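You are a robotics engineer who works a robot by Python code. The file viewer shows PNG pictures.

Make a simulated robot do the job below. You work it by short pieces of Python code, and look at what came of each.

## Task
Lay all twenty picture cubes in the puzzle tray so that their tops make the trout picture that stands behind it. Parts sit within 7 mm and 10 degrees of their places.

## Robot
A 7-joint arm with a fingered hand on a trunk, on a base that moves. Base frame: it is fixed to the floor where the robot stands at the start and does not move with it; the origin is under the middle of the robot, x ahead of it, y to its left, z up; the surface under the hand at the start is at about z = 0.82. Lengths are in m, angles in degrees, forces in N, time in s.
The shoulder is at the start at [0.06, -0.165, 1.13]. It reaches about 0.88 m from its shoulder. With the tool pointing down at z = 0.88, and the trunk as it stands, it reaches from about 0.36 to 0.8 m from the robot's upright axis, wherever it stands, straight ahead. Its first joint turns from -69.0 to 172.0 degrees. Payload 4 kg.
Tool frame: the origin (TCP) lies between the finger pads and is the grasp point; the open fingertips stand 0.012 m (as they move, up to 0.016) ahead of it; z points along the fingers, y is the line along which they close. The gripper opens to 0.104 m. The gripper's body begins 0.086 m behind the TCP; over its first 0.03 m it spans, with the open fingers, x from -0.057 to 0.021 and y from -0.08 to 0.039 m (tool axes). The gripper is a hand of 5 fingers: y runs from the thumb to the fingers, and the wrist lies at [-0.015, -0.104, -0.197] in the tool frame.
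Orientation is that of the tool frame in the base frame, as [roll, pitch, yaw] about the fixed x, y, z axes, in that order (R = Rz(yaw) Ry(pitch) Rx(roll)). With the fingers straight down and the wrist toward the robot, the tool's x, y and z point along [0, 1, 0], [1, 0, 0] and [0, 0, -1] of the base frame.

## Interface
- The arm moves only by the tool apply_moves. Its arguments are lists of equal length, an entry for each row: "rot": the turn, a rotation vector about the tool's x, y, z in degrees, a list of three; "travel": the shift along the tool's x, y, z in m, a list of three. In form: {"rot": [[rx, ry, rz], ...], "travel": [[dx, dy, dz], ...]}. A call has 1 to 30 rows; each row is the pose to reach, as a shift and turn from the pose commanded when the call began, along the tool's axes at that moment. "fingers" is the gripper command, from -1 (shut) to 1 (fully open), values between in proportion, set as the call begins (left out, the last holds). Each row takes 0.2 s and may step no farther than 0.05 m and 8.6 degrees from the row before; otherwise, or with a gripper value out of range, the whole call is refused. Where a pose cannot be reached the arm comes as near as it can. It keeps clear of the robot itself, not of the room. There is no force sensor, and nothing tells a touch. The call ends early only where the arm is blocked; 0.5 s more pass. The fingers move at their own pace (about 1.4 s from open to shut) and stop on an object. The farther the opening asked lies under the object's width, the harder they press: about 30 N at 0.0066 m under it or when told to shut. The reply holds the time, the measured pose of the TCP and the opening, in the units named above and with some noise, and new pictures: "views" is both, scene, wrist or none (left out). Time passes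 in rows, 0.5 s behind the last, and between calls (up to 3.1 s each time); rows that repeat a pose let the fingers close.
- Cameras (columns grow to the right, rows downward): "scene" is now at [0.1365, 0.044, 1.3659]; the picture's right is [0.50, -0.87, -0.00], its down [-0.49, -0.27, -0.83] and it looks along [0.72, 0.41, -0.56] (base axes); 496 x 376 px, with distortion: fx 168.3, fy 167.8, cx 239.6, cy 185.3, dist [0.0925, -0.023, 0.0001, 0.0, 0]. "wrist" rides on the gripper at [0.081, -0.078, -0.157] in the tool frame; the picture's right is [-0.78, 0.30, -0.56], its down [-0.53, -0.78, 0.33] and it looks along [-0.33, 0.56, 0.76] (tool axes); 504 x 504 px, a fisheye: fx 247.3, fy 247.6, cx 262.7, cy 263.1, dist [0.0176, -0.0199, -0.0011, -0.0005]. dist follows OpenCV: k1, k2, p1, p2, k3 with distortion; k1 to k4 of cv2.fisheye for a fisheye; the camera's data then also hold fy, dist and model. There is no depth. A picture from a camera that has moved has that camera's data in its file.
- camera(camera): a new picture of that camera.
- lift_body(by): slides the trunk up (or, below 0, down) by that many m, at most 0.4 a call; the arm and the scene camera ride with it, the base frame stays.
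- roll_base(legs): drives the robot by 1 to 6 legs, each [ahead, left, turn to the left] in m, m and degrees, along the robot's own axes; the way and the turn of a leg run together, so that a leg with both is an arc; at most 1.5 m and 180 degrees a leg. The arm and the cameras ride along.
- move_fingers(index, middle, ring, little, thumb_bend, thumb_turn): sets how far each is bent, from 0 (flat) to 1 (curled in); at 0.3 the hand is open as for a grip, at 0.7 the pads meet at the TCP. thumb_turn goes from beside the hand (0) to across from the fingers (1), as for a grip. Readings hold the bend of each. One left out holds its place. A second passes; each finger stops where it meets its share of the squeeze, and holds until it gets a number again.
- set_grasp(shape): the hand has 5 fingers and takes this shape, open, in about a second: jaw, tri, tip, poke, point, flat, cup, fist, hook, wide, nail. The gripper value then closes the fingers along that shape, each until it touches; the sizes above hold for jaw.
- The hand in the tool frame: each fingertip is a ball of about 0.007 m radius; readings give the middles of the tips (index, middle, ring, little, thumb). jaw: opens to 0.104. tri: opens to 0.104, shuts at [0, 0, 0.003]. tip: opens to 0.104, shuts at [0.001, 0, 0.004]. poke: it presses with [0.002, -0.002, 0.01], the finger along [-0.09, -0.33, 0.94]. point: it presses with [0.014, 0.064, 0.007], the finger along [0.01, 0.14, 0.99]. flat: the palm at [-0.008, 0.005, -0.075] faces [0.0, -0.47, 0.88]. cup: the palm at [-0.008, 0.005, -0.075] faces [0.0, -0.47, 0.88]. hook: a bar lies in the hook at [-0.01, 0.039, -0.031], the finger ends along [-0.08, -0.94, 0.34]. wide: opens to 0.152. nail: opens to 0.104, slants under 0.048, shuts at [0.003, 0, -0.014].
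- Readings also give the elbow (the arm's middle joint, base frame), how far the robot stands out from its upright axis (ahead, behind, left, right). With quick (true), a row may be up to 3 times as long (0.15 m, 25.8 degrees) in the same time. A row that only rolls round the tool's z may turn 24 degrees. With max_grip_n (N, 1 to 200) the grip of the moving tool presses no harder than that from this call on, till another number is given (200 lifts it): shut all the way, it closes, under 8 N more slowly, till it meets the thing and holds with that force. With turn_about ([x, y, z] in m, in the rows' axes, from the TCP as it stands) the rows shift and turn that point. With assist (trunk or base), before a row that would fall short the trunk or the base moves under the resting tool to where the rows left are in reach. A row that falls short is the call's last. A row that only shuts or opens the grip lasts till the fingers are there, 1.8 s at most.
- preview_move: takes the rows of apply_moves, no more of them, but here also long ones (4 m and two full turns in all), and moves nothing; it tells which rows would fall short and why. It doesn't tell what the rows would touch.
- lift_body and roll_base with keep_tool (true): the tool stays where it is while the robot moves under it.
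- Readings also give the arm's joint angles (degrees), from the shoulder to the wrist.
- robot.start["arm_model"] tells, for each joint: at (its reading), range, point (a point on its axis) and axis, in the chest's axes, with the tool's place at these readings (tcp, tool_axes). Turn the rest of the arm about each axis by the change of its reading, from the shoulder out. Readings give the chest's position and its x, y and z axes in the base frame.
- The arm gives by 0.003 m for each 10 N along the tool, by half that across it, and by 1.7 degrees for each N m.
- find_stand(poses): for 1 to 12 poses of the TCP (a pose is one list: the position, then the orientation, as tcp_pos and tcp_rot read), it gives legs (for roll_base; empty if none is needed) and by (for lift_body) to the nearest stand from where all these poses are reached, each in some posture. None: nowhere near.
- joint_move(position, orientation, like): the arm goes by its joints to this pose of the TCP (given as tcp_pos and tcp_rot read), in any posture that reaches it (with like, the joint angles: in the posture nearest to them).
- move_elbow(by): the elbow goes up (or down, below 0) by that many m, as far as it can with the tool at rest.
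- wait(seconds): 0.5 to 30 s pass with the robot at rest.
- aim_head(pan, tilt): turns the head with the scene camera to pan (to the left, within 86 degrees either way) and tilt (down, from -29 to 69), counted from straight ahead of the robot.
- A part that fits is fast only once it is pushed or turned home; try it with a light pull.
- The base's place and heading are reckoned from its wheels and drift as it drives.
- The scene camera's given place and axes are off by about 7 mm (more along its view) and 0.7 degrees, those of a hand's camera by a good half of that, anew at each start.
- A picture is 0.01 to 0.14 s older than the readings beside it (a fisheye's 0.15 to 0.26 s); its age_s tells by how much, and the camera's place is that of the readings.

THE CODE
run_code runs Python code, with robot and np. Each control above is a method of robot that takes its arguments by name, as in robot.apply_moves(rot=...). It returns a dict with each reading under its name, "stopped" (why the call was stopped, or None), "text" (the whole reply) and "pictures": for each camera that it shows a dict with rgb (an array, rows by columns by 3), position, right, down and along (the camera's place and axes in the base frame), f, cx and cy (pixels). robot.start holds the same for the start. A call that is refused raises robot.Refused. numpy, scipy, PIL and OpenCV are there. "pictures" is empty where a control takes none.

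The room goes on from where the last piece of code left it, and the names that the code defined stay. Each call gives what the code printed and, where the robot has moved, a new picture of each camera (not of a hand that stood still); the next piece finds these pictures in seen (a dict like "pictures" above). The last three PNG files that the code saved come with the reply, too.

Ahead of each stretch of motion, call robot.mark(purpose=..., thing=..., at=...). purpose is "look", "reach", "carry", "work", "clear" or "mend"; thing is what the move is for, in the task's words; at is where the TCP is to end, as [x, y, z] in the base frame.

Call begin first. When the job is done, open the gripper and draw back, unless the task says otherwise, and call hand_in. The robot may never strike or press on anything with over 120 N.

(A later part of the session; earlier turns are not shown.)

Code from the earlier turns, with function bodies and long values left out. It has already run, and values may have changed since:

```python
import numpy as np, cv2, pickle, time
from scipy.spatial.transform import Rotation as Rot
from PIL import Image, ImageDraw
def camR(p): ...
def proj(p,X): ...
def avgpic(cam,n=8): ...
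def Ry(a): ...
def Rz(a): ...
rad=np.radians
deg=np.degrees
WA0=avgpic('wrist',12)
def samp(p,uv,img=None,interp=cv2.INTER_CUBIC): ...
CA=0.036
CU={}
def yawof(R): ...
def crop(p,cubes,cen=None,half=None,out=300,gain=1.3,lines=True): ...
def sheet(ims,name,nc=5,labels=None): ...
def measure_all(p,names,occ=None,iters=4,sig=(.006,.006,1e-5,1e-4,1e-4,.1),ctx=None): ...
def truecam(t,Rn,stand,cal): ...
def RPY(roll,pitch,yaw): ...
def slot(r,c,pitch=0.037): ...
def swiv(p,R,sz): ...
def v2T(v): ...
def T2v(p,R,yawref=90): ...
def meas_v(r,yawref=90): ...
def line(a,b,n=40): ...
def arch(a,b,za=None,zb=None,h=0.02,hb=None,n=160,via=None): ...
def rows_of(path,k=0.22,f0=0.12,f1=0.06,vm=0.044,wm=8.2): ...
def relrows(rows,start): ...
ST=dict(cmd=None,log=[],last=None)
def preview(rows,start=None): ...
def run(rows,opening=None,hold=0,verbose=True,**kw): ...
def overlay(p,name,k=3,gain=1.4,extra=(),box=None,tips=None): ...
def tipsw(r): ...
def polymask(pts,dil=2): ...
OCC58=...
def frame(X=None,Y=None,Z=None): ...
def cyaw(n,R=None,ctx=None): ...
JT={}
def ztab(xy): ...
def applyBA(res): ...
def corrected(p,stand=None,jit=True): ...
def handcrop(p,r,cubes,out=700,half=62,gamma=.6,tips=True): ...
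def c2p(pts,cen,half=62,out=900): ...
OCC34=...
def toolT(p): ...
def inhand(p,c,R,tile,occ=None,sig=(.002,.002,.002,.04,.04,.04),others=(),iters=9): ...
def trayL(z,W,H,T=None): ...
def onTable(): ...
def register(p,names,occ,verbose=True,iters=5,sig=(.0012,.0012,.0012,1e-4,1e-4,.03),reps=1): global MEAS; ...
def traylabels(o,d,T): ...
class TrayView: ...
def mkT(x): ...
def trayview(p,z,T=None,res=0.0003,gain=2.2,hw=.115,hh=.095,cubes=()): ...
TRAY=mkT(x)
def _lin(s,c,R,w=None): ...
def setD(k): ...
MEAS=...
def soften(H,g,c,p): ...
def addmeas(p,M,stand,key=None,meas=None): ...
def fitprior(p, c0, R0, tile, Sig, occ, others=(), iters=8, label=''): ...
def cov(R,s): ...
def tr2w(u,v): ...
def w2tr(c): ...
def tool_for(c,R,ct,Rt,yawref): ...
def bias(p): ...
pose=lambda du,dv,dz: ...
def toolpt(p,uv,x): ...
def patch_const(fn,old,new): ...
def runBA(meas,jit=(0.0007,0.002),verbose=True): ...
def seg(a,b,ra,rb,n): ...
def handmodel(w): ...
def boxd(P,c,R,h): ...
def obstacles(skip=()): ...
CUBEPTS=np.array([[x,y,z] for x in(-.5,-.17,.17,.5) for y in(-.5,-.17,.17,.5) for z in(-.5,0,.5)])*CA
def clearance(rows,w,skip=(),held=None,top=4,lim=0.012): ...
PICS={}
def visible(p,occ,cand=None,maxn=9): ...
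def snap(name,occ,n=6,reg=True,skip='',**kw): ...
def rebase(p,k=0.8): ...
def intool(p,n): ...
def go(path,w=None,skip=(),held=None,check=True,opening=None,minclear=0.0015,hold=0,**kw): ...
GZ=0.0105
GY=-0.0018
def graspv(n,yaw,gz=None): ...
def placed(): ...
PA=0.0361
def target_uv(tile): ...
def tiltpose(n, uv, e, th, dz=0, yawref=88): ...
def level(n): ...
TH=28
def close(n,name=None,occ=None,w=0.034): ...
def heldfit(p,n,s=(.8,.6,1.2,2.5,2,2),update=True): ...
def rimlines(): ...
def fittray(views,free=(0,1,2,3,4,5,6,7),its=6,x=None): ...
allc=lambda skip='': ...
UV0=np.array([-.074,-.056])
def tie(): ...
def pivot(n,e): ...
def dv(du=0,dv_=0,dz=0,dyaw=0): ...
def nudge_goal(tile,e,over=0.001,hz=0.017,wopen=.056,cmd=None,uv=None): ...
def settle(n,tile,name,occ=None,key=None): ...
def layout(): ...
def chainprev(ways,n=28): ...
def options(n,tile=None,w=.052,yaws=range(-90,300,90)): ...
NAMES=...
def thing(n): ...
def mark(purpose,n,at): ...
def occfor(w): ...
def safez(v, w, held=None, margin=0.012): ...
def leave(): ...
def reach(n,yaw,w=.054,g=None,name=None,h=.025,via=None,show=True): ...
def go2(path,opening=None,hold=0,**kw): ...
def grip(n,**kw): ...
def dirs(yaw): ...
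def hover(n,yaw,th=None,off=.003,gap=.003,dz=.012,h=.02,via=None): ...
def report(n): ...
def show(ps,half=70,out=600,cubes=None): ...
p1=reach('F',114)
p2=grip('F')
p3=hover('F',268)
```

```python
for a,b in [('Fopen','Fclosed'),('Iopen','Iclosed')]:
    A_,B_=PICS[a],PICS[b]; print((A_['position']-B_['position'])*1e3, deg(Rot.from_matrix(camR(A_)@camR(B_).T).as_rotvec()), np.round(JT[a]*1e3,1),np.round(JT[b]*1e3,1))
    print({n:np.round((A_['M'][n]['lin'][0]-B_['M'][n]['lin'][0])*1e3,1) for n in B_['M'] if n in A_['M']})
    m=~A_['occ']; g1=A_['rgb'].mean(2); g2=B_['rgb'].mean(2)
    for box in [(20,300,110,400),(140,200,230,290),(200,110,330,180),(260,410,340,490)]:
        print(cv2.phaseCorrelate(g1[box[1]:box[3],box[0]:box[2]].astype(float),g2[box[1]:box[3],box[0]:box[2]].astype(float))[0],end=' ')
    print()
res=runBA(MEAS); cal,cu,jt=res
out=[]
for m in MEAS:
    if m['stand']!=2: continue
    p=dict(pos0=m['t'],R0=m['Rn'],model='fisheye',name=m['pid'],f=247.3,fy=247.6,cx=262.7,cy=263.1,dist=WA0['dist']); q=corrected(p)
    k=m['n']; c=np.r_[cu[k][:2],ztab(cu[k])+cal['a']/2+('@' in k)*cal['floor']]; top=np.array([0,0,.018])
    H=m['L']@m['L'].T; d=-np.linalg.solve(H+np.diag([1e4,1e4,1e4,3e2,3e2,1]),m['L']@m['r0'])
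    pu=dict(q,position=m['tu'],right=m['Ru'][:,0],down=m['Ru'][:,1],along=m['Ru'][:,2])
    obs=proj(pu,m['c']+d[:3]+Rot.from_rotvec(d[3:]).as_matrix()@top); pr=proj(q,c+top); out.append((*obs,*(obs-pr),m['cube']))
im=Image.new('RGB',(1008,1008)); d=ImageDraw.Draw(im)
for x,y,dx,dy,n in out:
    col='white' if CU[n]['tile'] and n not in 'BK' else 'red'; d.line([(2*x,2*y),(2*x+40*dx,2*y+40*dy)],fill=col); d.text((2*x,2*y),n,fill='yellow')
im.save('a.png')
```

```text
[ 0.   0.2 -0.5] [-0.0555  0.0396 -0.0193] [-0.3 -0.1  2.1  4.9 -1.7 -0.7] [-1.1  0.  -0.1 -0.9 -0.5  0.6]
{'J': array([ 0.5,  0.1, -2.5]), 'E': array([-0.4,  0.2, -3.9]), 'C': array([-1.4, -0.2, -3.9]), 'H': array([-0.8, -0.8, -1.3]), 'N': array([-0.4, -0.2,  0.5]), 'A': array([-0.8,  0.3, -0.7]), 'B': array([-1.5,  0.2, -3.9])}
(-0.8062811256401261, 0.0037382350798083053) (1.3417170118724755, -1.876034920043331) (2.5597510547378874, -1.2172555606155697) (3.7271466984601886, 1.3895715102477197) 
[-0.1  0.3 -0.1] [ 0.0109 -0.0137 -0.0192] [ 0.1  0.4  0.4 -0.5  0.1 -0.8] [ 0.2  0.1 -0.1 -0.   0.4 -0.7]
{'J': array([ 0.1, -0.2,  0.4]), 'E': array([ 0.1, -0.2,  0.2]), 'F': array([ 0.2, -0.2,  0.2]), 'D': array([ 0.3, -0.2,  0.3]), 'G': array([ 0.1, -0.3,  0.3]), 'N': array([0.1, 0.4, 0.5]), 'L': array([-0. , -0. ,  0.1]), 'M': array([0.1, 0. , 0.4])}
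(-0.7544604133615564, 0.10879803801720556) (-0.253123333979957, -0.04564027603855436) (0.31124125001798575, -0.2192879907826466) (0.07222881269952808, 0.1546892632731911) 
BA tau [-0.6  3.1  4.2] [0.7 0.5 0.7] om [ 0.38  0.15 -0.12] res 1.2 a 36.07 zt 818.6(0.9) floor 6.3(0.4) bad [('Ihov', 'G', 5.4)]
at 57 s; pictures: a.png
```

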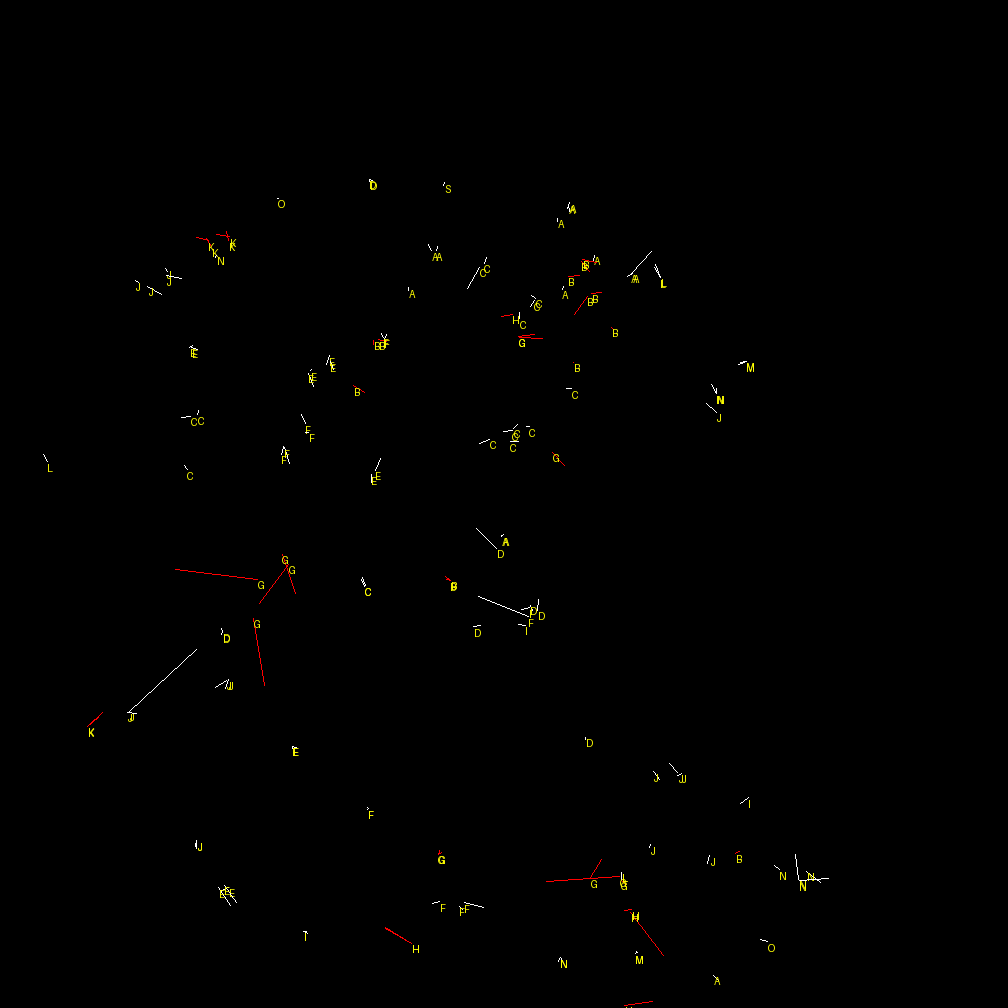

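```python
CU['H'].update(tile=(1,4),Rb=frame(X=(0,0,-1),Z=(1,0,0))); CU['G'].update(tile=(0,4),Rb=frame(Y=(0,0,1),Z=(1,0,0)))
for n in 'GH': CU[n]['R']=CU[n]['R']@CU[n]['Rb']
for m in MEAS:
    if m['cube'] in 'GH': m['L']=m['L']*0.25; m['r0']=m['r0']*0.25
def visible(p,occ,cand=None,maxn=9):
    q=corrected(p); out=[]
    for n,v in CU.items():
        if v.get('held') or (cand is not None and n not in cand) or not v['tile']: continue
        dv_=v['c']-q['position']; d=np.linalg.norm(dv_); cz=-dv_@v['R'][:,2]/d
        if dv_@q['along']/d<0.56 or d>0.5 or cz<.33: continue
        uv=np.clip(np.round(proj(q,v['c']+(np.array([[0,0,0],[-1,-1,0],[1,-1,0],[1,1,0],[-1,1,0]])*.012+[0,0,.018])@v['R'].T)).astype(int),0,503)
        if occ[uv[:,1],uv[:,0]].sum()<=2: out.append((d,n))
    return [n for d,n in sorted(out)[:maxn]]
def snap(name,occ,n=6,reg=True,skip='',**kw):
    global MEAS
    time.sleep(0.6); p=avgpic('wrist',n); p['name']=name; p['stand']=2; p['r']=ST['last']; p['cmd']=ST['cmd'].copy(); p['occ']=occ; p['rgb']=p['rgb'].astype(np.float32); PICS[name]=p; JT.pop(name,None)
    if reg:
        p['M']=register(p,[x for x in visible(p,occ) if x not in skip],occ,iters=4,**kw); print('   bias',np.round(bias(p)*[1e3,1e3,1e3,1,1,1],1))
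    return p
old=PICS['Fhov']; p=snap('Fhov2',OCC34,reps=2); tie(); print(p['age_s'],(p['position']-old['position'])*1e3,np.abs(p['rgb']-old['rgb']).mean())
f=heldfit(p,'F',s=(.8,.6,1.0,1.5,1.5,1.5)); rebase(p,1.); report('F'); layout()
q=corrected(p); sheet([crop(q,[(CU[n]['c'],CU[n]['R'])],out=350,gain=1.6,lines=n in 'GH') for n in 'PQGH'],'a.png',labels='PQGH')
print({n:deg(np.arctan2(*((q['position']-CU[n]['c'])@CU[n]['R'])[1::-1])) for n in 'PQ'})
```

```text
BA tau [-0.6  3.2  4.2] [0.6 0.5 0.6] om [ 0.39  0.16 -0.12] res 1.1 a 36.14 zt 818.6(0.9) floor 6.3(0.4) bad []
Fhov2 LGNHOASJ jit [ 0.1  0.2 -1.1  0.2  0.4  0.9]
   bias [-0.1  0.1  0.1  0.  -0.   0. ]
0.241 [ 0.     -0.0333  0.0167] 0.5029447
F cube [0.7674 0.4508 0.852 ] rpy [  4.5   4.3 -91.5] tool mm [-1.  -0.7 10.3] rms 6.8 sd [0.4 0.4 0.7 0.9 0.9 0.5] depth -3.8
   flat place - target mm [ 0.7  7.3 10.6]
   D -0.0 -0.0 -0.1 | I -0.5  1.5  0.5 |                  |                  |                 
{'P': np.float64(9.86154599189548), 'Q': np.float64(39.057641386734694)}
at 57 s; pictures: a.png
```

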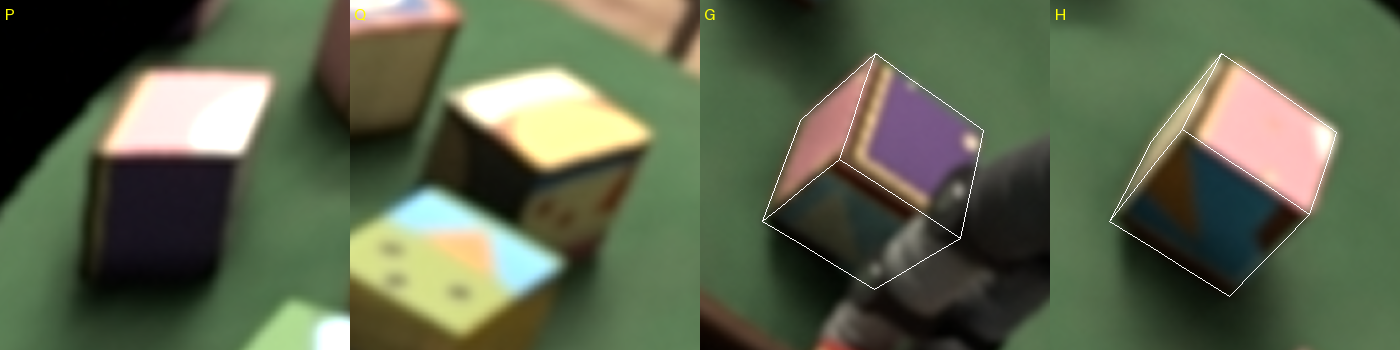

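```python
CU['Q'].update(tile=(2,2),Rb=frame(Y=(0,0,-1),Z=(0,1,0))); CU['P'].update(tile=(0,3),Rb=frame(X=(0,0,-1),Z=(0,-1,0)))
for n in 'PQ': CU[n]['R']=CU[n]['R']@CU[n]['Rb']
def heldfit(p,n,s=(.8,.6,1.0,1.0,1.0,1.5),lev=True):
    v=CU[n]; P_,R_=toolT(p)
    if lev: level(n)
    f=fitprior(p,P_+R_@v['ct'],R_@v['Rt'],v['tile'],cov(R_,s),p['occ'],label=n); p['fit']=f
    v.update(c=f['c'],R=f['R'],ct=f['ct'],Rt=f['Rt'])
    if lev: level(n); v['R']=R_@v['Rt']
    return f
def land(n,over=.001,gap=.002,off=.002,overE=.001,zs=.0015,zl=0.,pic=True):
    v=CU[n]; e,sl,th,yaw=v['e'],v['sl'],v['th'],v['yaw']; uv=target_uv(v['tile']); T=lambda a,b,dz:tiltpose(n,uv-e*a-sl*b,e,th,dz=dz,yawref=yaw)
    ge=gap if th else -overE
    a1=T(gap,off,.008); a2=T(gap,off*.8,zs+.001); a3=T(ge,-over,zs); a4=T(ge,-over,zl)
    c0=ST['cmd']; a1[2]=min(a1[2],c0[2]-.001)
    r=run(np.r_[rows_of(np.r_[line(c0,a1),line(a1,a2)],k=.08,f1=.08),[(a2+a3)/2+[0,0,-.0003,0,0,0],a3,a4]])
    if pic:
        p=snap(n+'down',OCC34,verbose=False); tie(); heldfit(p,n,s=(1.5,1,1.5,1,1,1.5)); report(n); return p
fc=PICS['Fclosed']['fit']; CU['F'].update(ct=fc['ct'],Rt=fc['Rt']); heldfit(p,'F'); report('F')
p4=land('F'); show([p4],out=800)
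```

```text
F cube [0.767  0.451  0.8522] rpy [  1.8   2.7 -92. ] tool mm [-1.2 -0.3 10.2] rms 6.8 sd [0.4 0.4 0.7 0.8 0.7 0.5] depth -2.1
   flat place - target mm [1.9 5.4 9.1]
t58.3 n5 err mm [-3.2 -0.1  2. ] deg [ 0.4 -0.4  0.4] w 0.0339 q [75.3, 42.6, -109.9, 53.3, 122.8, -88.6, -144.2] el [0.63 0.3  1.22] ch 1.289
   bias [ 0.1  0.4  2.   0.3 -0.4  0.5]
F cube [0.7617 0.4533 0.8443] rpy [  2.1  -0.3 -92.6] tool mm [ 0.1 -1.3 10.9] rms 6.4 sd [0.5 0.6 1.1 0.7 0.7 0.5] depth -3.6
   flat place - target mm [0.2 0.3 1.4]
at 58 s; pictures: scene, wrist, a.png
```

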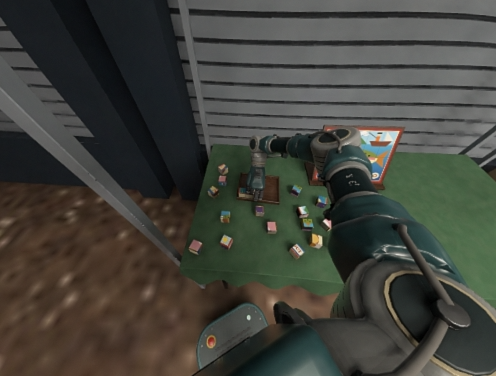

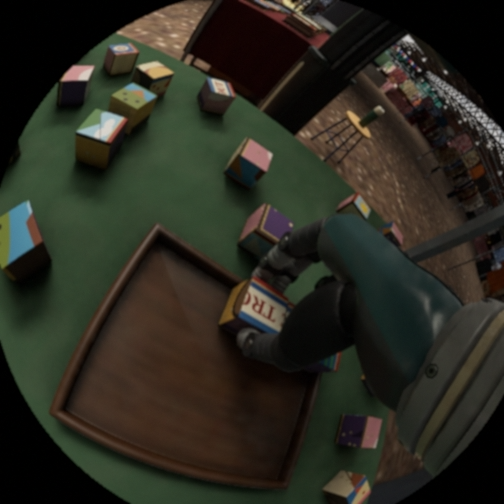

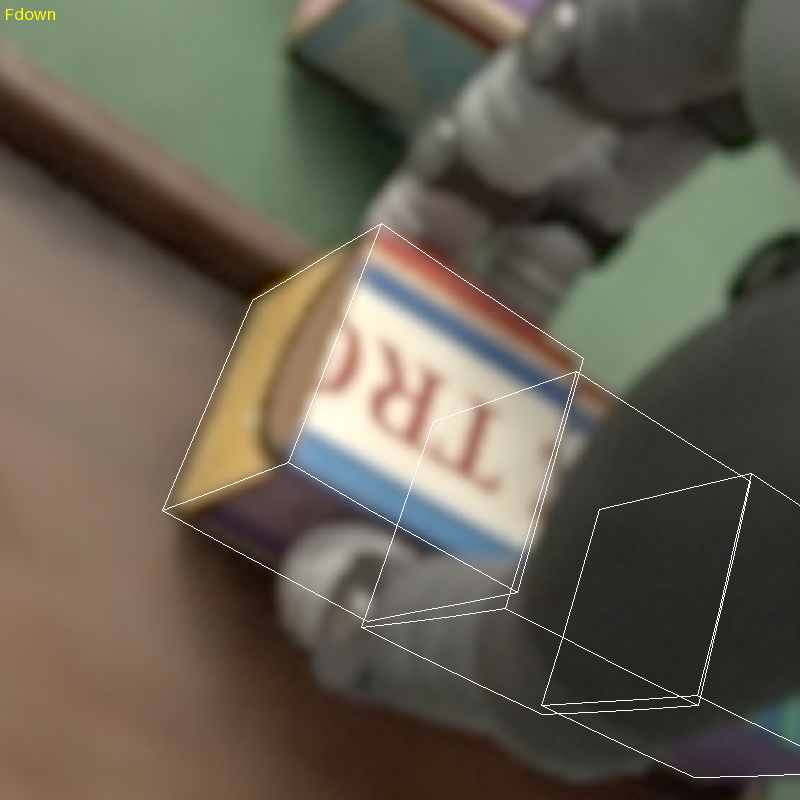

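```python
def release(n,w=.054):
    v=CU[n]; mark('clear',n,ST['cmd']); r=run([ST['cmd']],opening=w); ST['w']=w; ST['back']=None
    p=settle(n,v['tile'],n+'set'); rebase(p,.6); return p
def nudge(n,w=.056,over=.001):
    v=CU[n]; e=v['e']; g=nudge_goal(v['tile'],e,over=over,wopen=w); c0=ST['cmd'].copy(); mid=c0+(g-c0)*[.3,.3,.8,0,0,0]
    path=np.r_[line(c0,mid),line(mid,g)]; cl=clearance(path[::4],w); print('nudge',np.round((g-c0)[:3]*1e3,1),cl)
    if any(c[1]<1.0 for c in cl): raise RuntimeError('too close')
    mark('work',n,g); r=run(rows_of(path,k=.07,f1=.04),opening=w,hold=3); ST['w']=w; ST['back']=-e*.004
    p=settle(n,v['tile'],n+'set'); rebase(p,.6); return p
p5=release('F'); show([p5],out=800); options('S')
```

```text
t59.0 n1 err mm [-3.  -0.4  2.5] deg [ 0.4 -0.4  0.4] w 0.0532 q [75.2, 42.5, -109.9, 53.3, 122.8, -88.6, -144.3] el [0.63 0.3  1.22] ch 1.289
BA tau [-0.6  3.1  4.2] [0.6 0.5 0.6] om [ 0.37  0.15 -0.12] res 1.1 a 36.13 zt 818.7(0.9) floor 6.4(0.4) bad []
Fset FNHOQSJK jit [-0.2 -0.1 -0.1  0.5 -0.8  0.4]
   bias [-0.9  0.5  1.4  0.2 -0.4  0.5] rms 6.4 vis 0.88
   D -0.0 -0.0 -0.1 | I -0.4  1.5  0.5 | F -1.2  1.1 -0.2 |                  |                 
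S pick -50 place -2 tilt 28 [] | would fall short: row 12, 13, 14, 15, 16, 17, 18, 19, 20, 21 (row 12: joint 6, 7 at its end (1 is at the shoulder); short by 0.015 m and 16.0 degrees; another posture of the arm reaches the last pose; with assist the robot looks for a place from which the rows
S pick 40 place 88 tilt 0 [] | every row is in reach
S pick 130 place 178 tilt 28 [] | every row is in reach
S pick 220 place 268 tilt 0 [] | every row is in reach
at 59 s; pictures: scene, wrist, a.png
```

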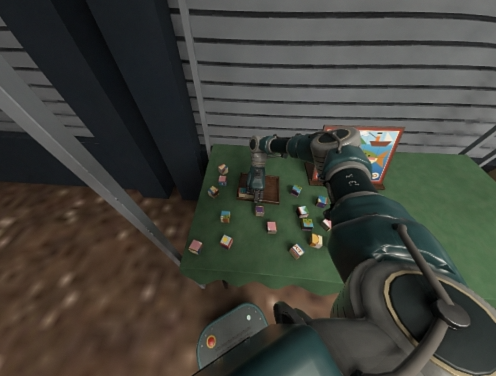

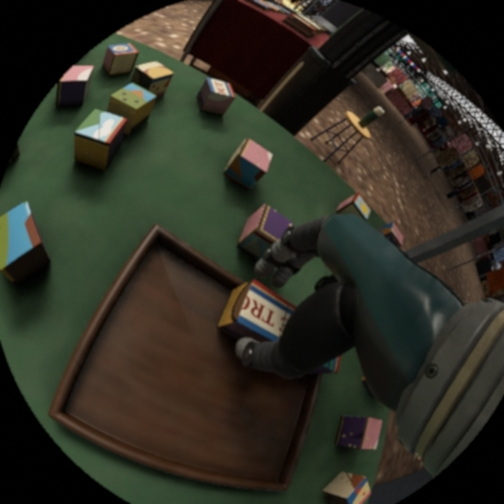

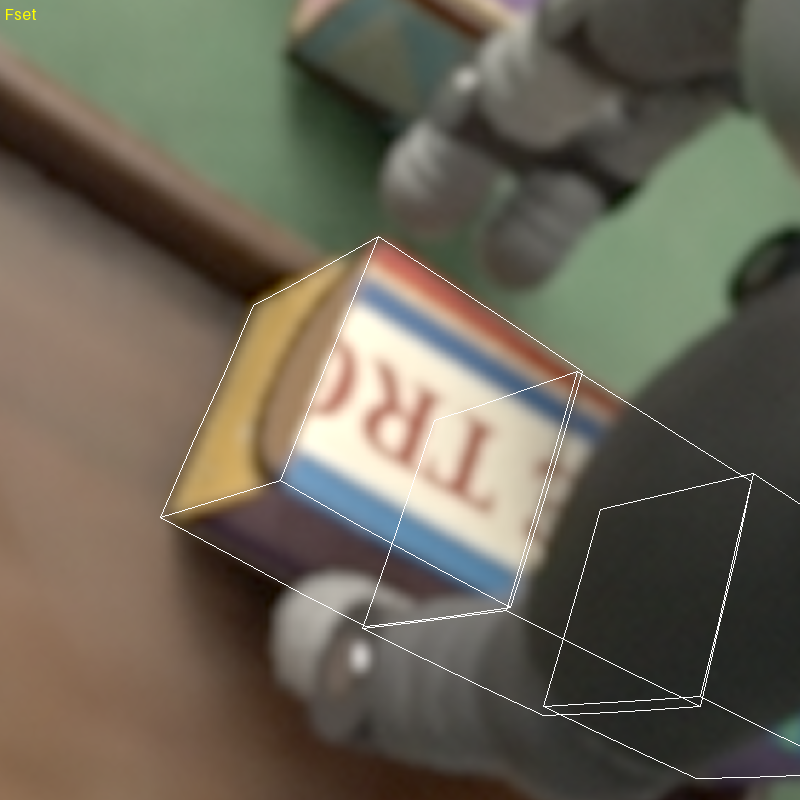

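```python
def okgrip(p,n):
    ct,Rt=intool(p,n); return abs(ct[0])<.0035 and abs(ct[1]-GY)<.004 and abs(ct[2]-GZ)<.003 and abs((yawof(Rt)+45)%90-45)<4
p1=reach('S',220); assert okgrip(p1,'S')
p2=grip('S'); p3=hover('S',268); show([p1,p2,p3],out=500)
```

```text
clear [('F', 6.8, 0, (0, -34, 3)), ('S', 7.9, 55, (0, -34, 3))]
t62.1 n14 err mm [-2.6  0.5  1.1] deg [ 0.   0.2 -0.2] w 0.0538 q [65.1, 94.4, -115.5, 113.5, 119.9, -44.5, -110.8] el [0.47 0.07 1.28] ch 1.287
   bias [-0.4 -0.7  1.6  0.1  0.3 -0.2]
S in tool [-1.  -2.  12.3] yaw 0.1 seen SON
t63.4 n1 err mm [-0.8 -0.4 -1.5] deg [-0.  -0.   0.1] w 0.0332 q [65.0, 94.4, -115.5, 113.4, 120.0, -44.6, -111.1] el [0.47 0.07 1.28] ch 1.287
   bias [-1.5 -1.5 -1.6 -0.1 -0.   0.1]
S closed cube [0.5215 0.3077 0.8367] rpy [  -0.4    0.4 -141.1] tool mm [-3.   0.5 10.3] rms 5.6 sd [0.3 0.4 0.3 0.7 0.7 0.5] depth -2.4
clear [('cube-F', 3.1, 52, ''), ('cube-rim', 7.3, 59, ''), ('F', 9.3, 59, (-9, 24, 4))]
t66.6 n14 err mm [-1.8  0.5 -2.1] deg [ 0.   0.1 -0.1] w 0.0339 q [74.8, 47.5, -107.9, 54.8, 120.4, -90.8, -147.6] el [0.63 0.28 1.22] ch 1.2886
   bias [ 0.2  0.9 -0.8 -0.1  0.1 -0.2]
S cube [0.7639 0.4155 0.8534] rpy [  0.2   0.3 -92.5] tool mm [-2.7 -0.3 11.2] rms 5.9 sd [0.4 0.4 0.7 0.9 0.9 0.5] depth -3.6
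   flat place - target mm [ 2.4  3.9 10.4]
at 67 s; pictures: scene, wrist, a.png
```

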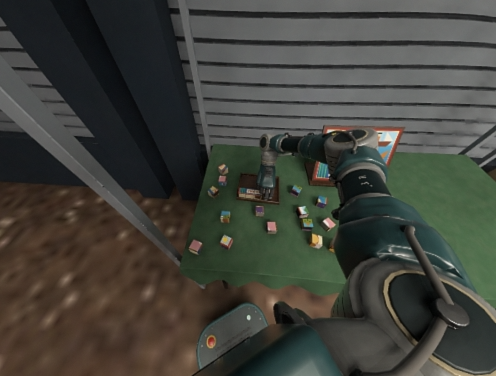

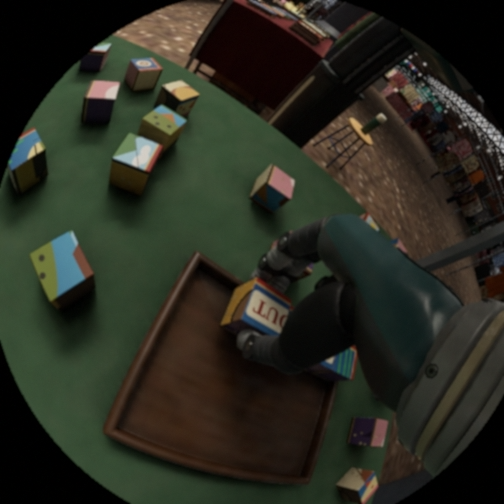

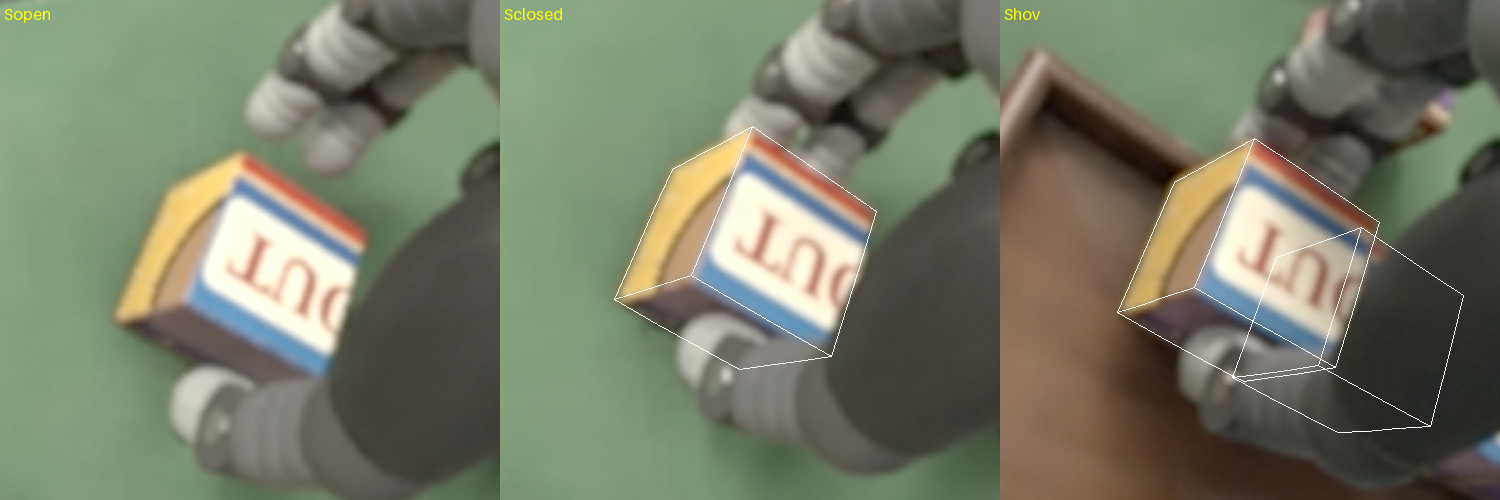

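```python
GY=-0.0005
p4=land('S',zl=-.0005); d_=(pivot('S',CU['S']['e'])-np.r_[target_uv((3,3)),0]); assert np.abs(d_[:2]).max()<.002 and d_[2]<.003
p5=release('S'); show([p4,p5]); options('R')
```

```text
t67.9 n5 err mm [-0.7 -0.4  0.1] deg [ 0.   0.1 -0. ] w 0.0343 q [73.5, 47.0, -107.6, 54.8, 120.2, -89.5, -147.3] el [0.63 0.28 1.21] ch 1.2886
   bias [ 0.7 -0.3 -0.4 -0.   0.1  0.1]
S cube [0.7603 0.4185 0.8423] rpy [  0.3   0.2 -92.3] tool mm [-2.3 -0.8 10.8] rms 5.9 sd [0.5 0.6 1.  0.7 0.7 0.5] depth -3.1
   flat place - target mm [-0.4  0.2 -0.5]
t69.5 n1 err mm [-0.9 -0.4  0. ] deg [0.  0.2 0.1] w 0.053 q [73.5, 47.0, -107.6, 54.8, 120.2, -89.5, -147.3] el [0.63 0.28 1.21] ch 1.2886
BA tau [-0.8  3.   4.3] [0.5 0.5 0.6] om [ 0.37  0.14 -0.13] res 1.1 a 36.11 zt 818.4(0.8) floor 6.4(0.4) bad [('Shov', 'Q', 5.9)]
Sset LSNOHQR jit [ 0.5 -0.4 -0.6 -0.2 -0.6  0.8]
   bias [ 0.5  0.2 -1.6  0.   0.1  0.1] rms 5.4 vis 0.84
   D -0.0 -0.0 -0.1 | I -0.4  1.6  0.5 | F -1.0  1.0 -0.2 | S -1.3  0.5  0.1 |                 
R pick 245 place -2 tilt 28 [] | every row is in reach
R pick -25 place 88 tilt 0 [('Q', 8.4, 0, (0, -38, -13))] | would fall short: row 14 (row 14: joint 3, 7 at its end (1 is at the shoulder); short by 0.021 m and 6.0 degrees; another posture of the arm reaches the last pose; with assist the robot looks for a place from which the rows are in reach)
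R pick 65 place 178 tilt 28 [] | every row is in reach
R pick 155 place 268 tilt 0 [('Q', 7.1, 0, (9, 37, -13))] | every row is in reach
at 70 s; pictures: scene, wrist, a.png
```

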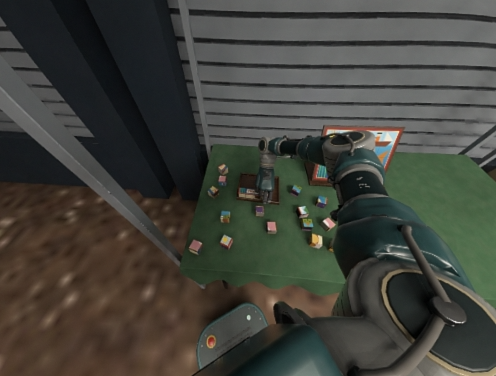

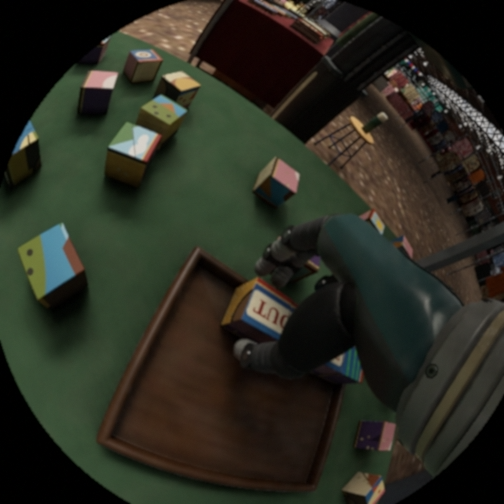

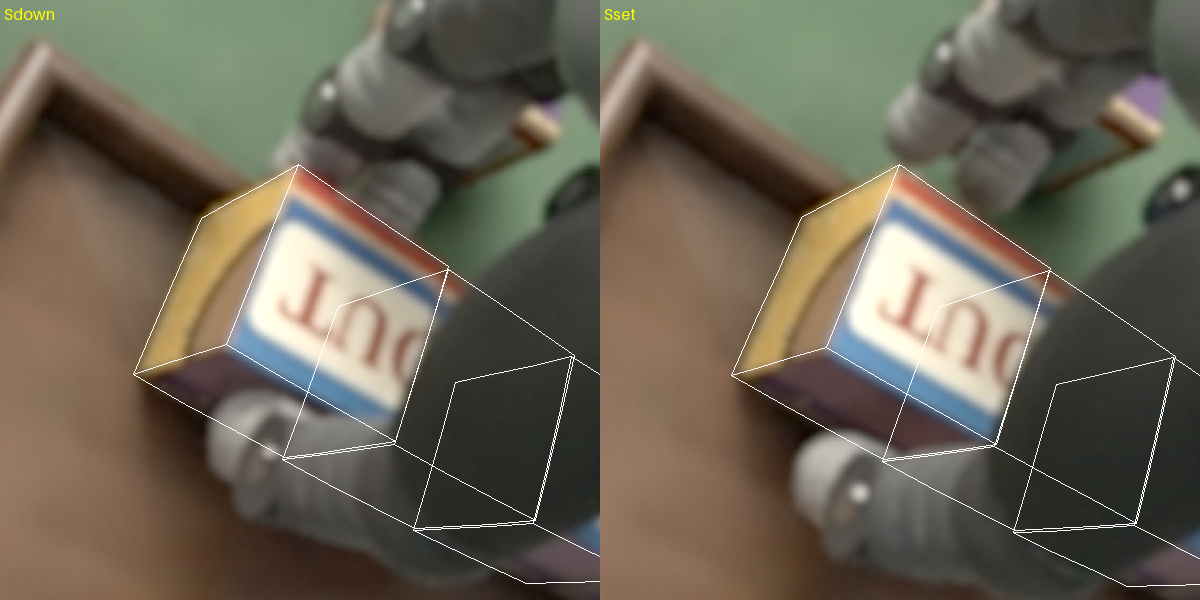

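```python
PA=0.0358
p=PICS['Sset']; q=corrected(p)
def profile(q,a,b,z,along,n=200):
    t=np.linspace(0,1,n)[:,None,None]; s=np.linspace(-1,1,21)[None,:,None]
    UV=np.array(a)*(1-t)+np.array(b)*t+s*np.array(along); XY=UV@Rz(rad(TRAY['yaw']))[:2,:2].T+TRAY['c']
    return samp(q,proj(q,np.concatenate([XY,np.full(XY.shape[:2]+(1,),z)],-1))).mean(1)
cs=[(CU[n]['c'],CU[n]['R']) for n in 'DIFS']
sheet([trayview(p,TRAY['zr']-.002,cubes=cs,res=.0003),trayview(p,TRAY['zf'],cubes=cs,res=.0003)],'b.png')
print('camera in tray',w2tr(q['position']),q['position'][2])
p1=reach('R',155,w=.054); assert okgrip(p1,'R')
p2=grip('R'); p3=hover('R',268,off=.002,dz=.013); show([p1,p2,p3],out=500)
```

```text
camera in tray [0.1129 0.0219] 1.0044723524092594
clear [('Q', 7.0, 57, (9, 36, -7)), ('S', 8.2, 0, (0, -34, 3)), ('R', 9.2, 55, (0, -34, 3))]
t74.8 n21 err mm [-2.  -2.1  1.6] deg [ 0.1 -0.2  0.1] w 0.0533 q [82.5, 119.5, -133.7, 102.6, 145.2, -29.9, -103.6] el [0.32 0.02 1.29] ch 1.2881
   bias [-1.3 -1.9  0.9 -0.  -0.1  0. ]
R in tool [-0.3  2.9 11. ] yaw 0.1 seen RTSJ
t76.1 n1 err mm [-1.  -0.6  0.8] deg [ 0.1 -0.2  0.1] w 0.0347 q [82.5, 119.5, -133.7, 102.6, 145.2, -29.9, -103.6] el [0.32 0.02 1.29] ch 1.2881
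   bias [ 0.3  0.8  0.7  0.1 -0.  -0. ]
R closed cube [0.5583 0.1601 0.8367] rpy [ -1.    0.5 155.2] tool mm [-0.6  1.8 11.5] rms 6.8 sd [0.4 0.3 0.3 0.7 0.7 0.5] depth -0.3
clear [('cube-S', 1.8, 52, ''), ('S', 5.2, 59, (-9, 24, 4)), ('cube-rim', 8.0, 59, '')]
t81.3 n21 err mm [0.7 2.3 0.7] deg [ 0.3 -0.1  0.3] w 0.0334 q [75.1, 51.6, -107.5, 56.8, 119.5, -91.0, -148.1] el [0.62 0.25 1.22] ch 1.2871
   bias [ 2.1  3.1 -1.7  0.3 -0.1  0.3]
R cube [0.7646 0.383  0.8528] rpy [  0.4  -0.2 -92.6] tool mm [ 0.1  0.9 12.8] rms 6.1 sd [0.4 0.4 0.7 0.9 0.9 0.5] depth -3.7
   flat place - target mm [-0.4  6.  10.1]
at 81 s; pictures: scene, wrist, b.png, a.png
```

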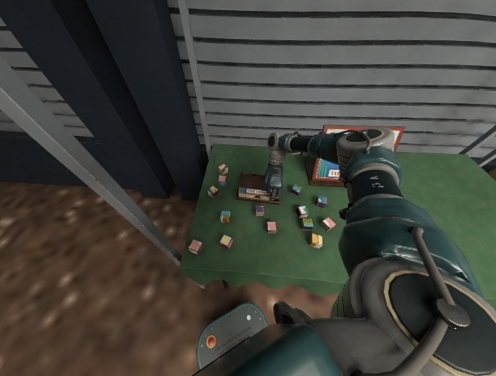

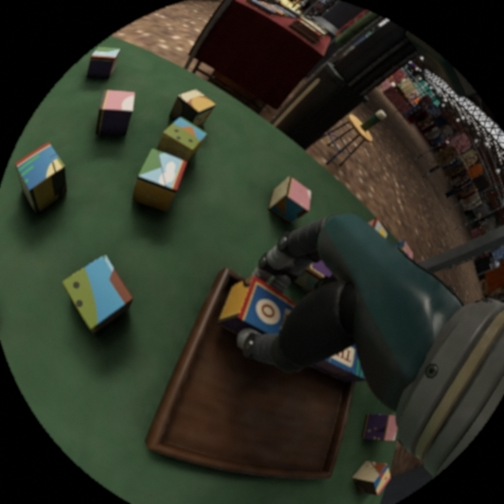

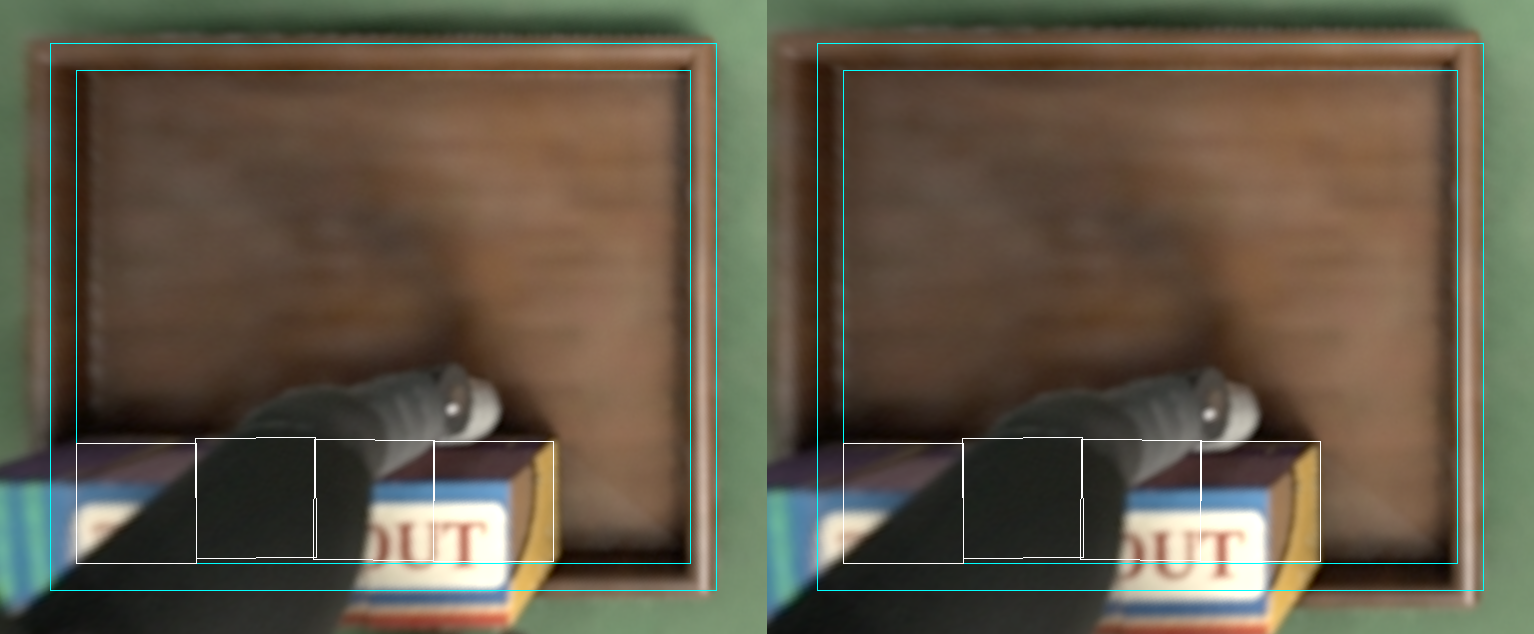

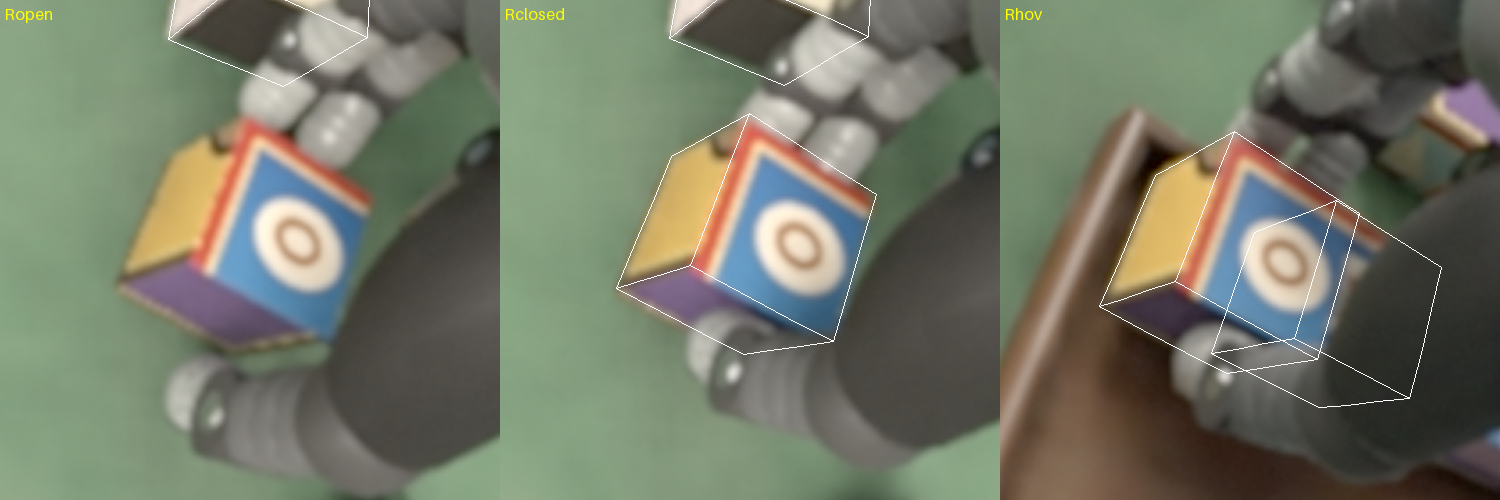

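```python
def H4(v):
    p,R=v2T(v); M=np.eye(4); M[:3,:3]=R; M[:3,3]=p; return M
ST['acc']=H4(ST['cmd']); ST['accl']=[]
def run(rows,opening=None,hold=0,verbose=True,**kw):
    rows=np.array(rows).reshape(-1,6)
    if hold: rows=np.concatenate([np.repeat(ST['cmd'][None],hold,0),rows])
    if opening is not None: kw['fingers']=float(np.clip(opening/0.052-1,-1,1))
    nch=int(np.ceil(len(rows)/30))
    for ch in np.array_split(rows,nch):
        rot,tr=relrows(ch,ST['cmd']); r=robot.apply_moves(rot=rot,travel=tr,**kw); kw={}
        ST['acc']=ST['acc']@np.linalg.inv(H4(ST['cmd']))@H4(ch[-1])
        ST['last']=r; m=meas_v(r,ch[-1][5]); ST['cmd']=ch[-1].copy(); ST['log'].append((ST['cmd'].copy(),m,r['joint angles'],r['fingertips'],r['gripper_width'])); ST['accl'].append((ST['acc'].copy(),m))
        e=m-ST['cmd']
        if verbose: print('t%.1f n%d'%(r['t'],len(ch)),'err',np.round(e[:3]*1e3,1),np.round(e[3:],1),'w',r['gripper_width'],'q',np.round(r['joint angles']).astype(int),'el',np.round(r['elbow'],2))
        if r['stopped'] or np.abs(e[:3]).max()>0.006 or np.abs(e[3:]).max()>2:
            print(r['text']); raise RuntimeError('move off')
    return r
p4=land('R',off=.0016,zl=-.0005); show([p4],out=800)
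```

```text
t82.6 n5 err [-3.1 -2.2  1.2] [-0.3 -0.1 -0.2] w 0.0334 q [  74   51 -107   57  120  -90 -148] el [0.62 0.25 1.22]
   bias [-1.  -0.9  1.7 -0.3 -0.3 -0.1]
R cube [0.7574 0.3828 0.844 ] rpy [  0.4  -0.2 -92.8] tool mm [ 0.1 -0.  12.7] rms 6.3 sd [0.5 0.6 1.1 0.7 0.7 0.5] depth -3.4
   flat place - target mm [ 0.2 -1.2  1.2]
at 83 s; pictures: scene, wrist, a.png
```

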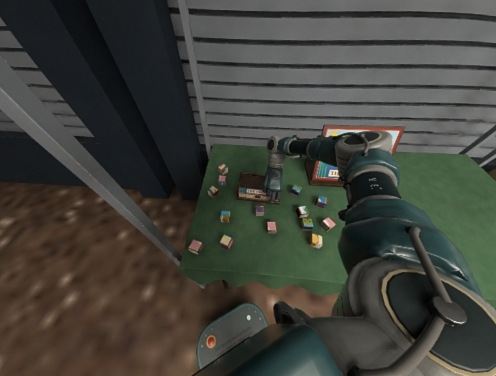

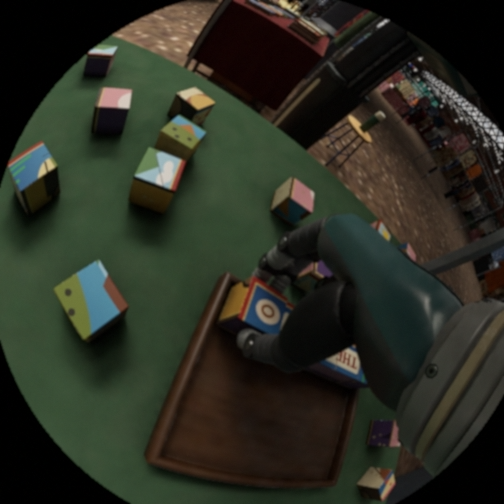

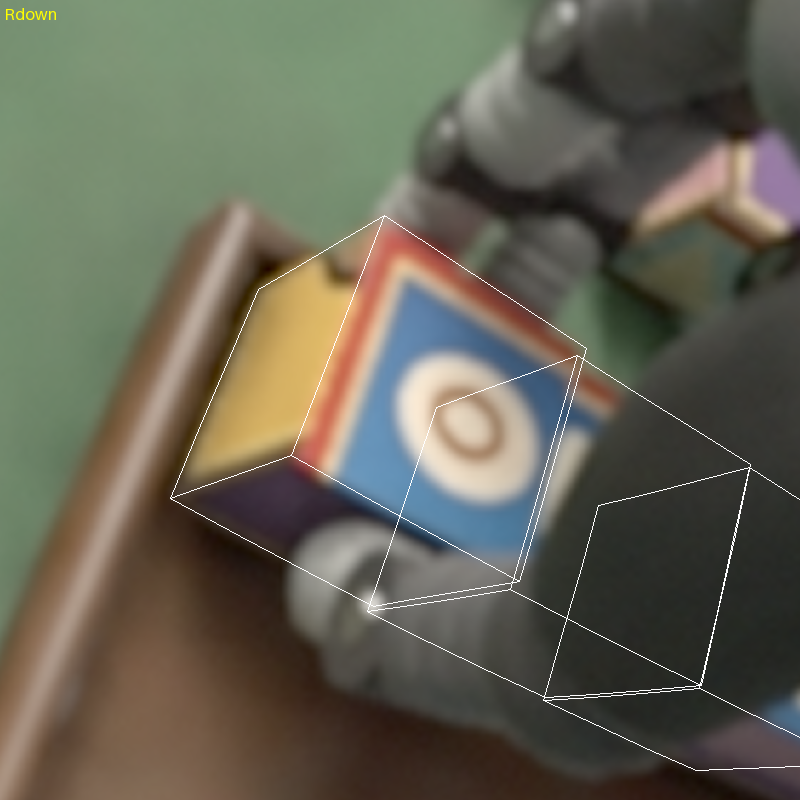

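```python
_snap0=snap
def snap(name,occ,**kw):
    p=_snap0(name,occ,**kw); p['acc']=ST['acc'].copy(); return p
PICS['Rdown']['acc']=ST['acc'].copy()
def globalbase(verbose=False):
    L=[(p['acc'],H4(T2v(*toolT(p)))) for p in PICS.values() if 'acc' in p and p['name'] in JT]
    o=np.array([.72,.42,.86]); A=[];b=[]
    for a,m in L:
        d=a[:3,3]-o; A.append(np.c_[np.eye(3),-np.array([[0,-d[2],d[1]],[d[2],0,-d[0]],[-d[1],d[0],0]])]/.0012); b.append((m[:3,3]-a[:3,3])/.0012)
        A.append(np.c_[np.zeros((3,3)),np.eye(3)]/.003); b.append(Rot.from_matrix(m[:3,:3]@a[:3,:3].T).as_rotvec()/.003)
    x=np.linalg.lstsq(np.concatenate(A),np.concatenate(b),rcond=None)[0]; Rg=Rot.from_rotvec(x[3:]).as_matrix(); a=ST['acc']
    new=T2v(Rg@(a[:3,3]-o)+o+x[:3],Rg@a[:3,:3],ST['cmd'][5])
    if verbose: print('global',np.round(x*1e3,1),'rms',np.round((np.concatenate(A)@x-np.concatenate(b)).reshape(-1,6).std(0)*[1.2,1.2,1.2,.17,.17,.17],2))
    ST['cmd']=new
p5=release('R'); show([p5]); options('M')
```

```text
t84.0 n1 err [-4.  -1.4  1.1] [-0.3 -0.1 -0.2] w 0.054 q [  73   51 -107   57  120  -90 -148] el [0.62 0.25 1.22]
BA tau [-0.7  2.8  4.4] [0.5 0.4 0.6] om [ 0.32  0.18 -0.09] res 1.1 a 36.07 zt 818.7(0.8) floor 6.2(0.3) bad [('Shov', 'Q', 6.0)]
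Rset LRNOHQ jit [ 0.2  0.7 -0.2  0.4 -0.5 -0.7]
   bias [-1.3 -1.2 -0.3 -0.3 -0.2 -0.1] rms 6.3 vis 0.91
   D -0.0 -0.0 -0.1 | I -0.4  1.5  0.4 | F -0.7  0.6 -0.3 | S -0.6 -0.1  0.0 | R  0.0 -0.2 -0.2
M pick 163 place -2 tilt 0 [] | every row is in reach
M pick 253 place 88 tilt 28 [('picture', -73.6, 0, (-15, -104, -197))] | every row is in reach
M pick -17 place 178 tilt 0 [('picture', -19.3, 0, (86, -87, -169))] | every row is in reach
M pick 73 place 268 tilt 28 [] | would fall short: row 25, 26, 27, 28 (row 25: the arm is stretched; short by 0.013 m and 7.0 degrees; no clear posture reaches the last pose from here; it does with the base 0.2 m ahead and 0.0 to the left; with assist the robot looks for a place from which th
at 84 s; pictures: scene, wrist, a.png
```

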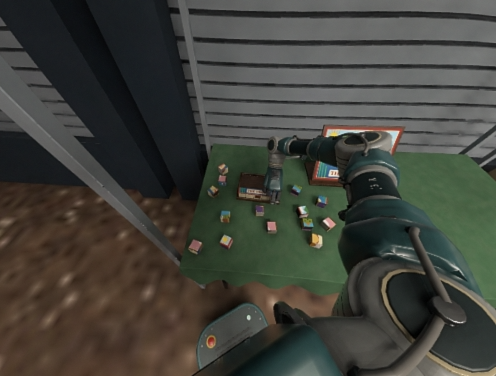

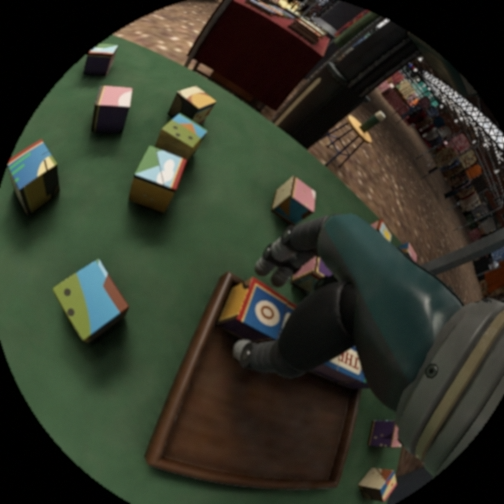

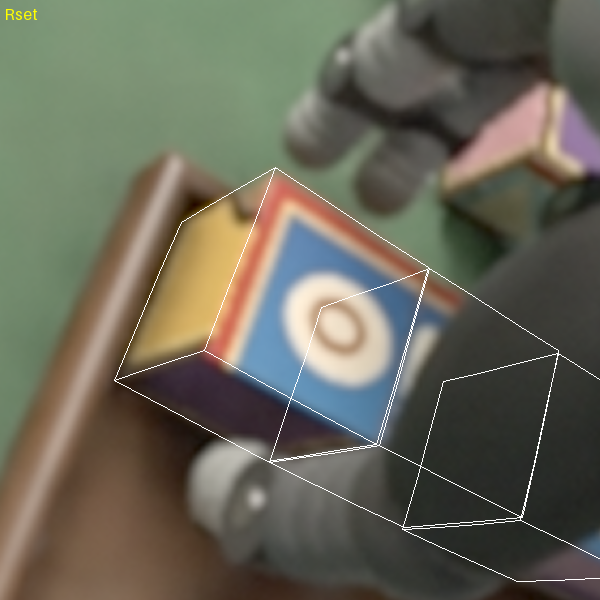

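```python
_obs0=obstacles
def obstacles(skip=()):
    O=[o for o in _obs0(skip) if o[0]!='picture']
    return O+[('picture',np.array([.95,.025,.83]),np.eye(3),np.array([.105,.19,.015])),('picture',np.array([.957,.025,.94]),Ry(rad(34)),np.array([.025,.19,.145]))]
_reach0=reach; _hover0=hover
def reach(n,yaw,**kw): globalbase(); return _reach0(n,yaw,**kw)
def hover(n,yaw,off=.005,gap=.005,**kw): globalbase(); return _hover0(n,yaw,off=off,gap=gap,**kw)
globalbase(True); g=graspv('M',163); print(clearance(arch(ST['cmd'],g,za=.88,zb=.88,h=.025)[::4],.054,lim=.06,top=8))
p1=reach('M',163); assert okgrip(p1,'M')
p2=grip('M'); p3=hover('M',-2); show([p1,p2,p3],out=500)
```

```text
global [-1.1 -1.   0.8 -3.8  5.1 -2.2] rms [0.12 0.09 1.   0.03 0.   0.01]
[('R', 8.6, 0, (0, -34, 3)), ('M', 9.2, 57, (0, -34, 3)), ('S', 12.8, 0, (-9, 34, 4)), ('rim', 14.6, 0, (-9, 34, 4)), ('table', 20.0, 59, (8, 34, 4)), ('floor', 20.8, 0, (0, -34, 3)), ('F', 27.5, 0, (-44, -4, -40)), ('G', 32.6, 0, (-9, 36, -7))]
clear [('R', 8.6, 0, (0, -34, 3)), ('M', 9.2, 55, (0, -34, 3))]
t88.2 n19 err [-2.6 -1.5 -0.4] [ 0.1 -0.2 -0. ] w 0.054 q [  54   87 -102   66  164  -46 -110] el [0.5  0.09 1.26]
   bias [-1.  -0.5  0.8 -0.  -0.2 -0.1]
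M in tool [-0.5 -0.2 11.4] yaw -0.0 seen MONR
t89.5 n1 err [-2.   0.3 -1.5] [0.1 0.1 0.2] w 0.035 q [  54   87 -102   66  164  -46 -110] el [0.5  0.09 1.26]
   bias [-0.5 -0.8 -1.7  0.1  0.1  0.1]
M closed cube [0.755  0.1705 0.8367] rpy [ 0.6 -0.9 74.1] tool mm [-0.6  1.4  9.5] rms 6.2 sd [0.4 0.4 0.3 0.8 0.8 0.6] depth 3.3
clear [('cube-I', 3.4, 52, ''), ('cube-D', 4.8, 52, ''), ('I', 5.7, 59, (-9, 24, 4)), ('cube-rim', 8.0, 59, '')]
t95.9 n28 err [-2.   0.9 -2.6] [-0.2  0.1  0.1] w 0.0325 q [  57   27  -67   57   43 -112  148] el [0.6  0.38 1.13]
   bias [-0.9  2.1 -2.2 -0.4  0.1 -0.1]
M cube [0.8045 0.5227 0.8501] rpy [  9.3   2.7 -93.2] tool mm [-0.7 -1.  12. ] rms 6.3 sd [0.5 0.4 0.7 0.9 1.  0.8] depth -4.1
   flat place - target mm [0.8 3.7 7.5]
at 96 s; pictures: scene, wrist, a.png
```

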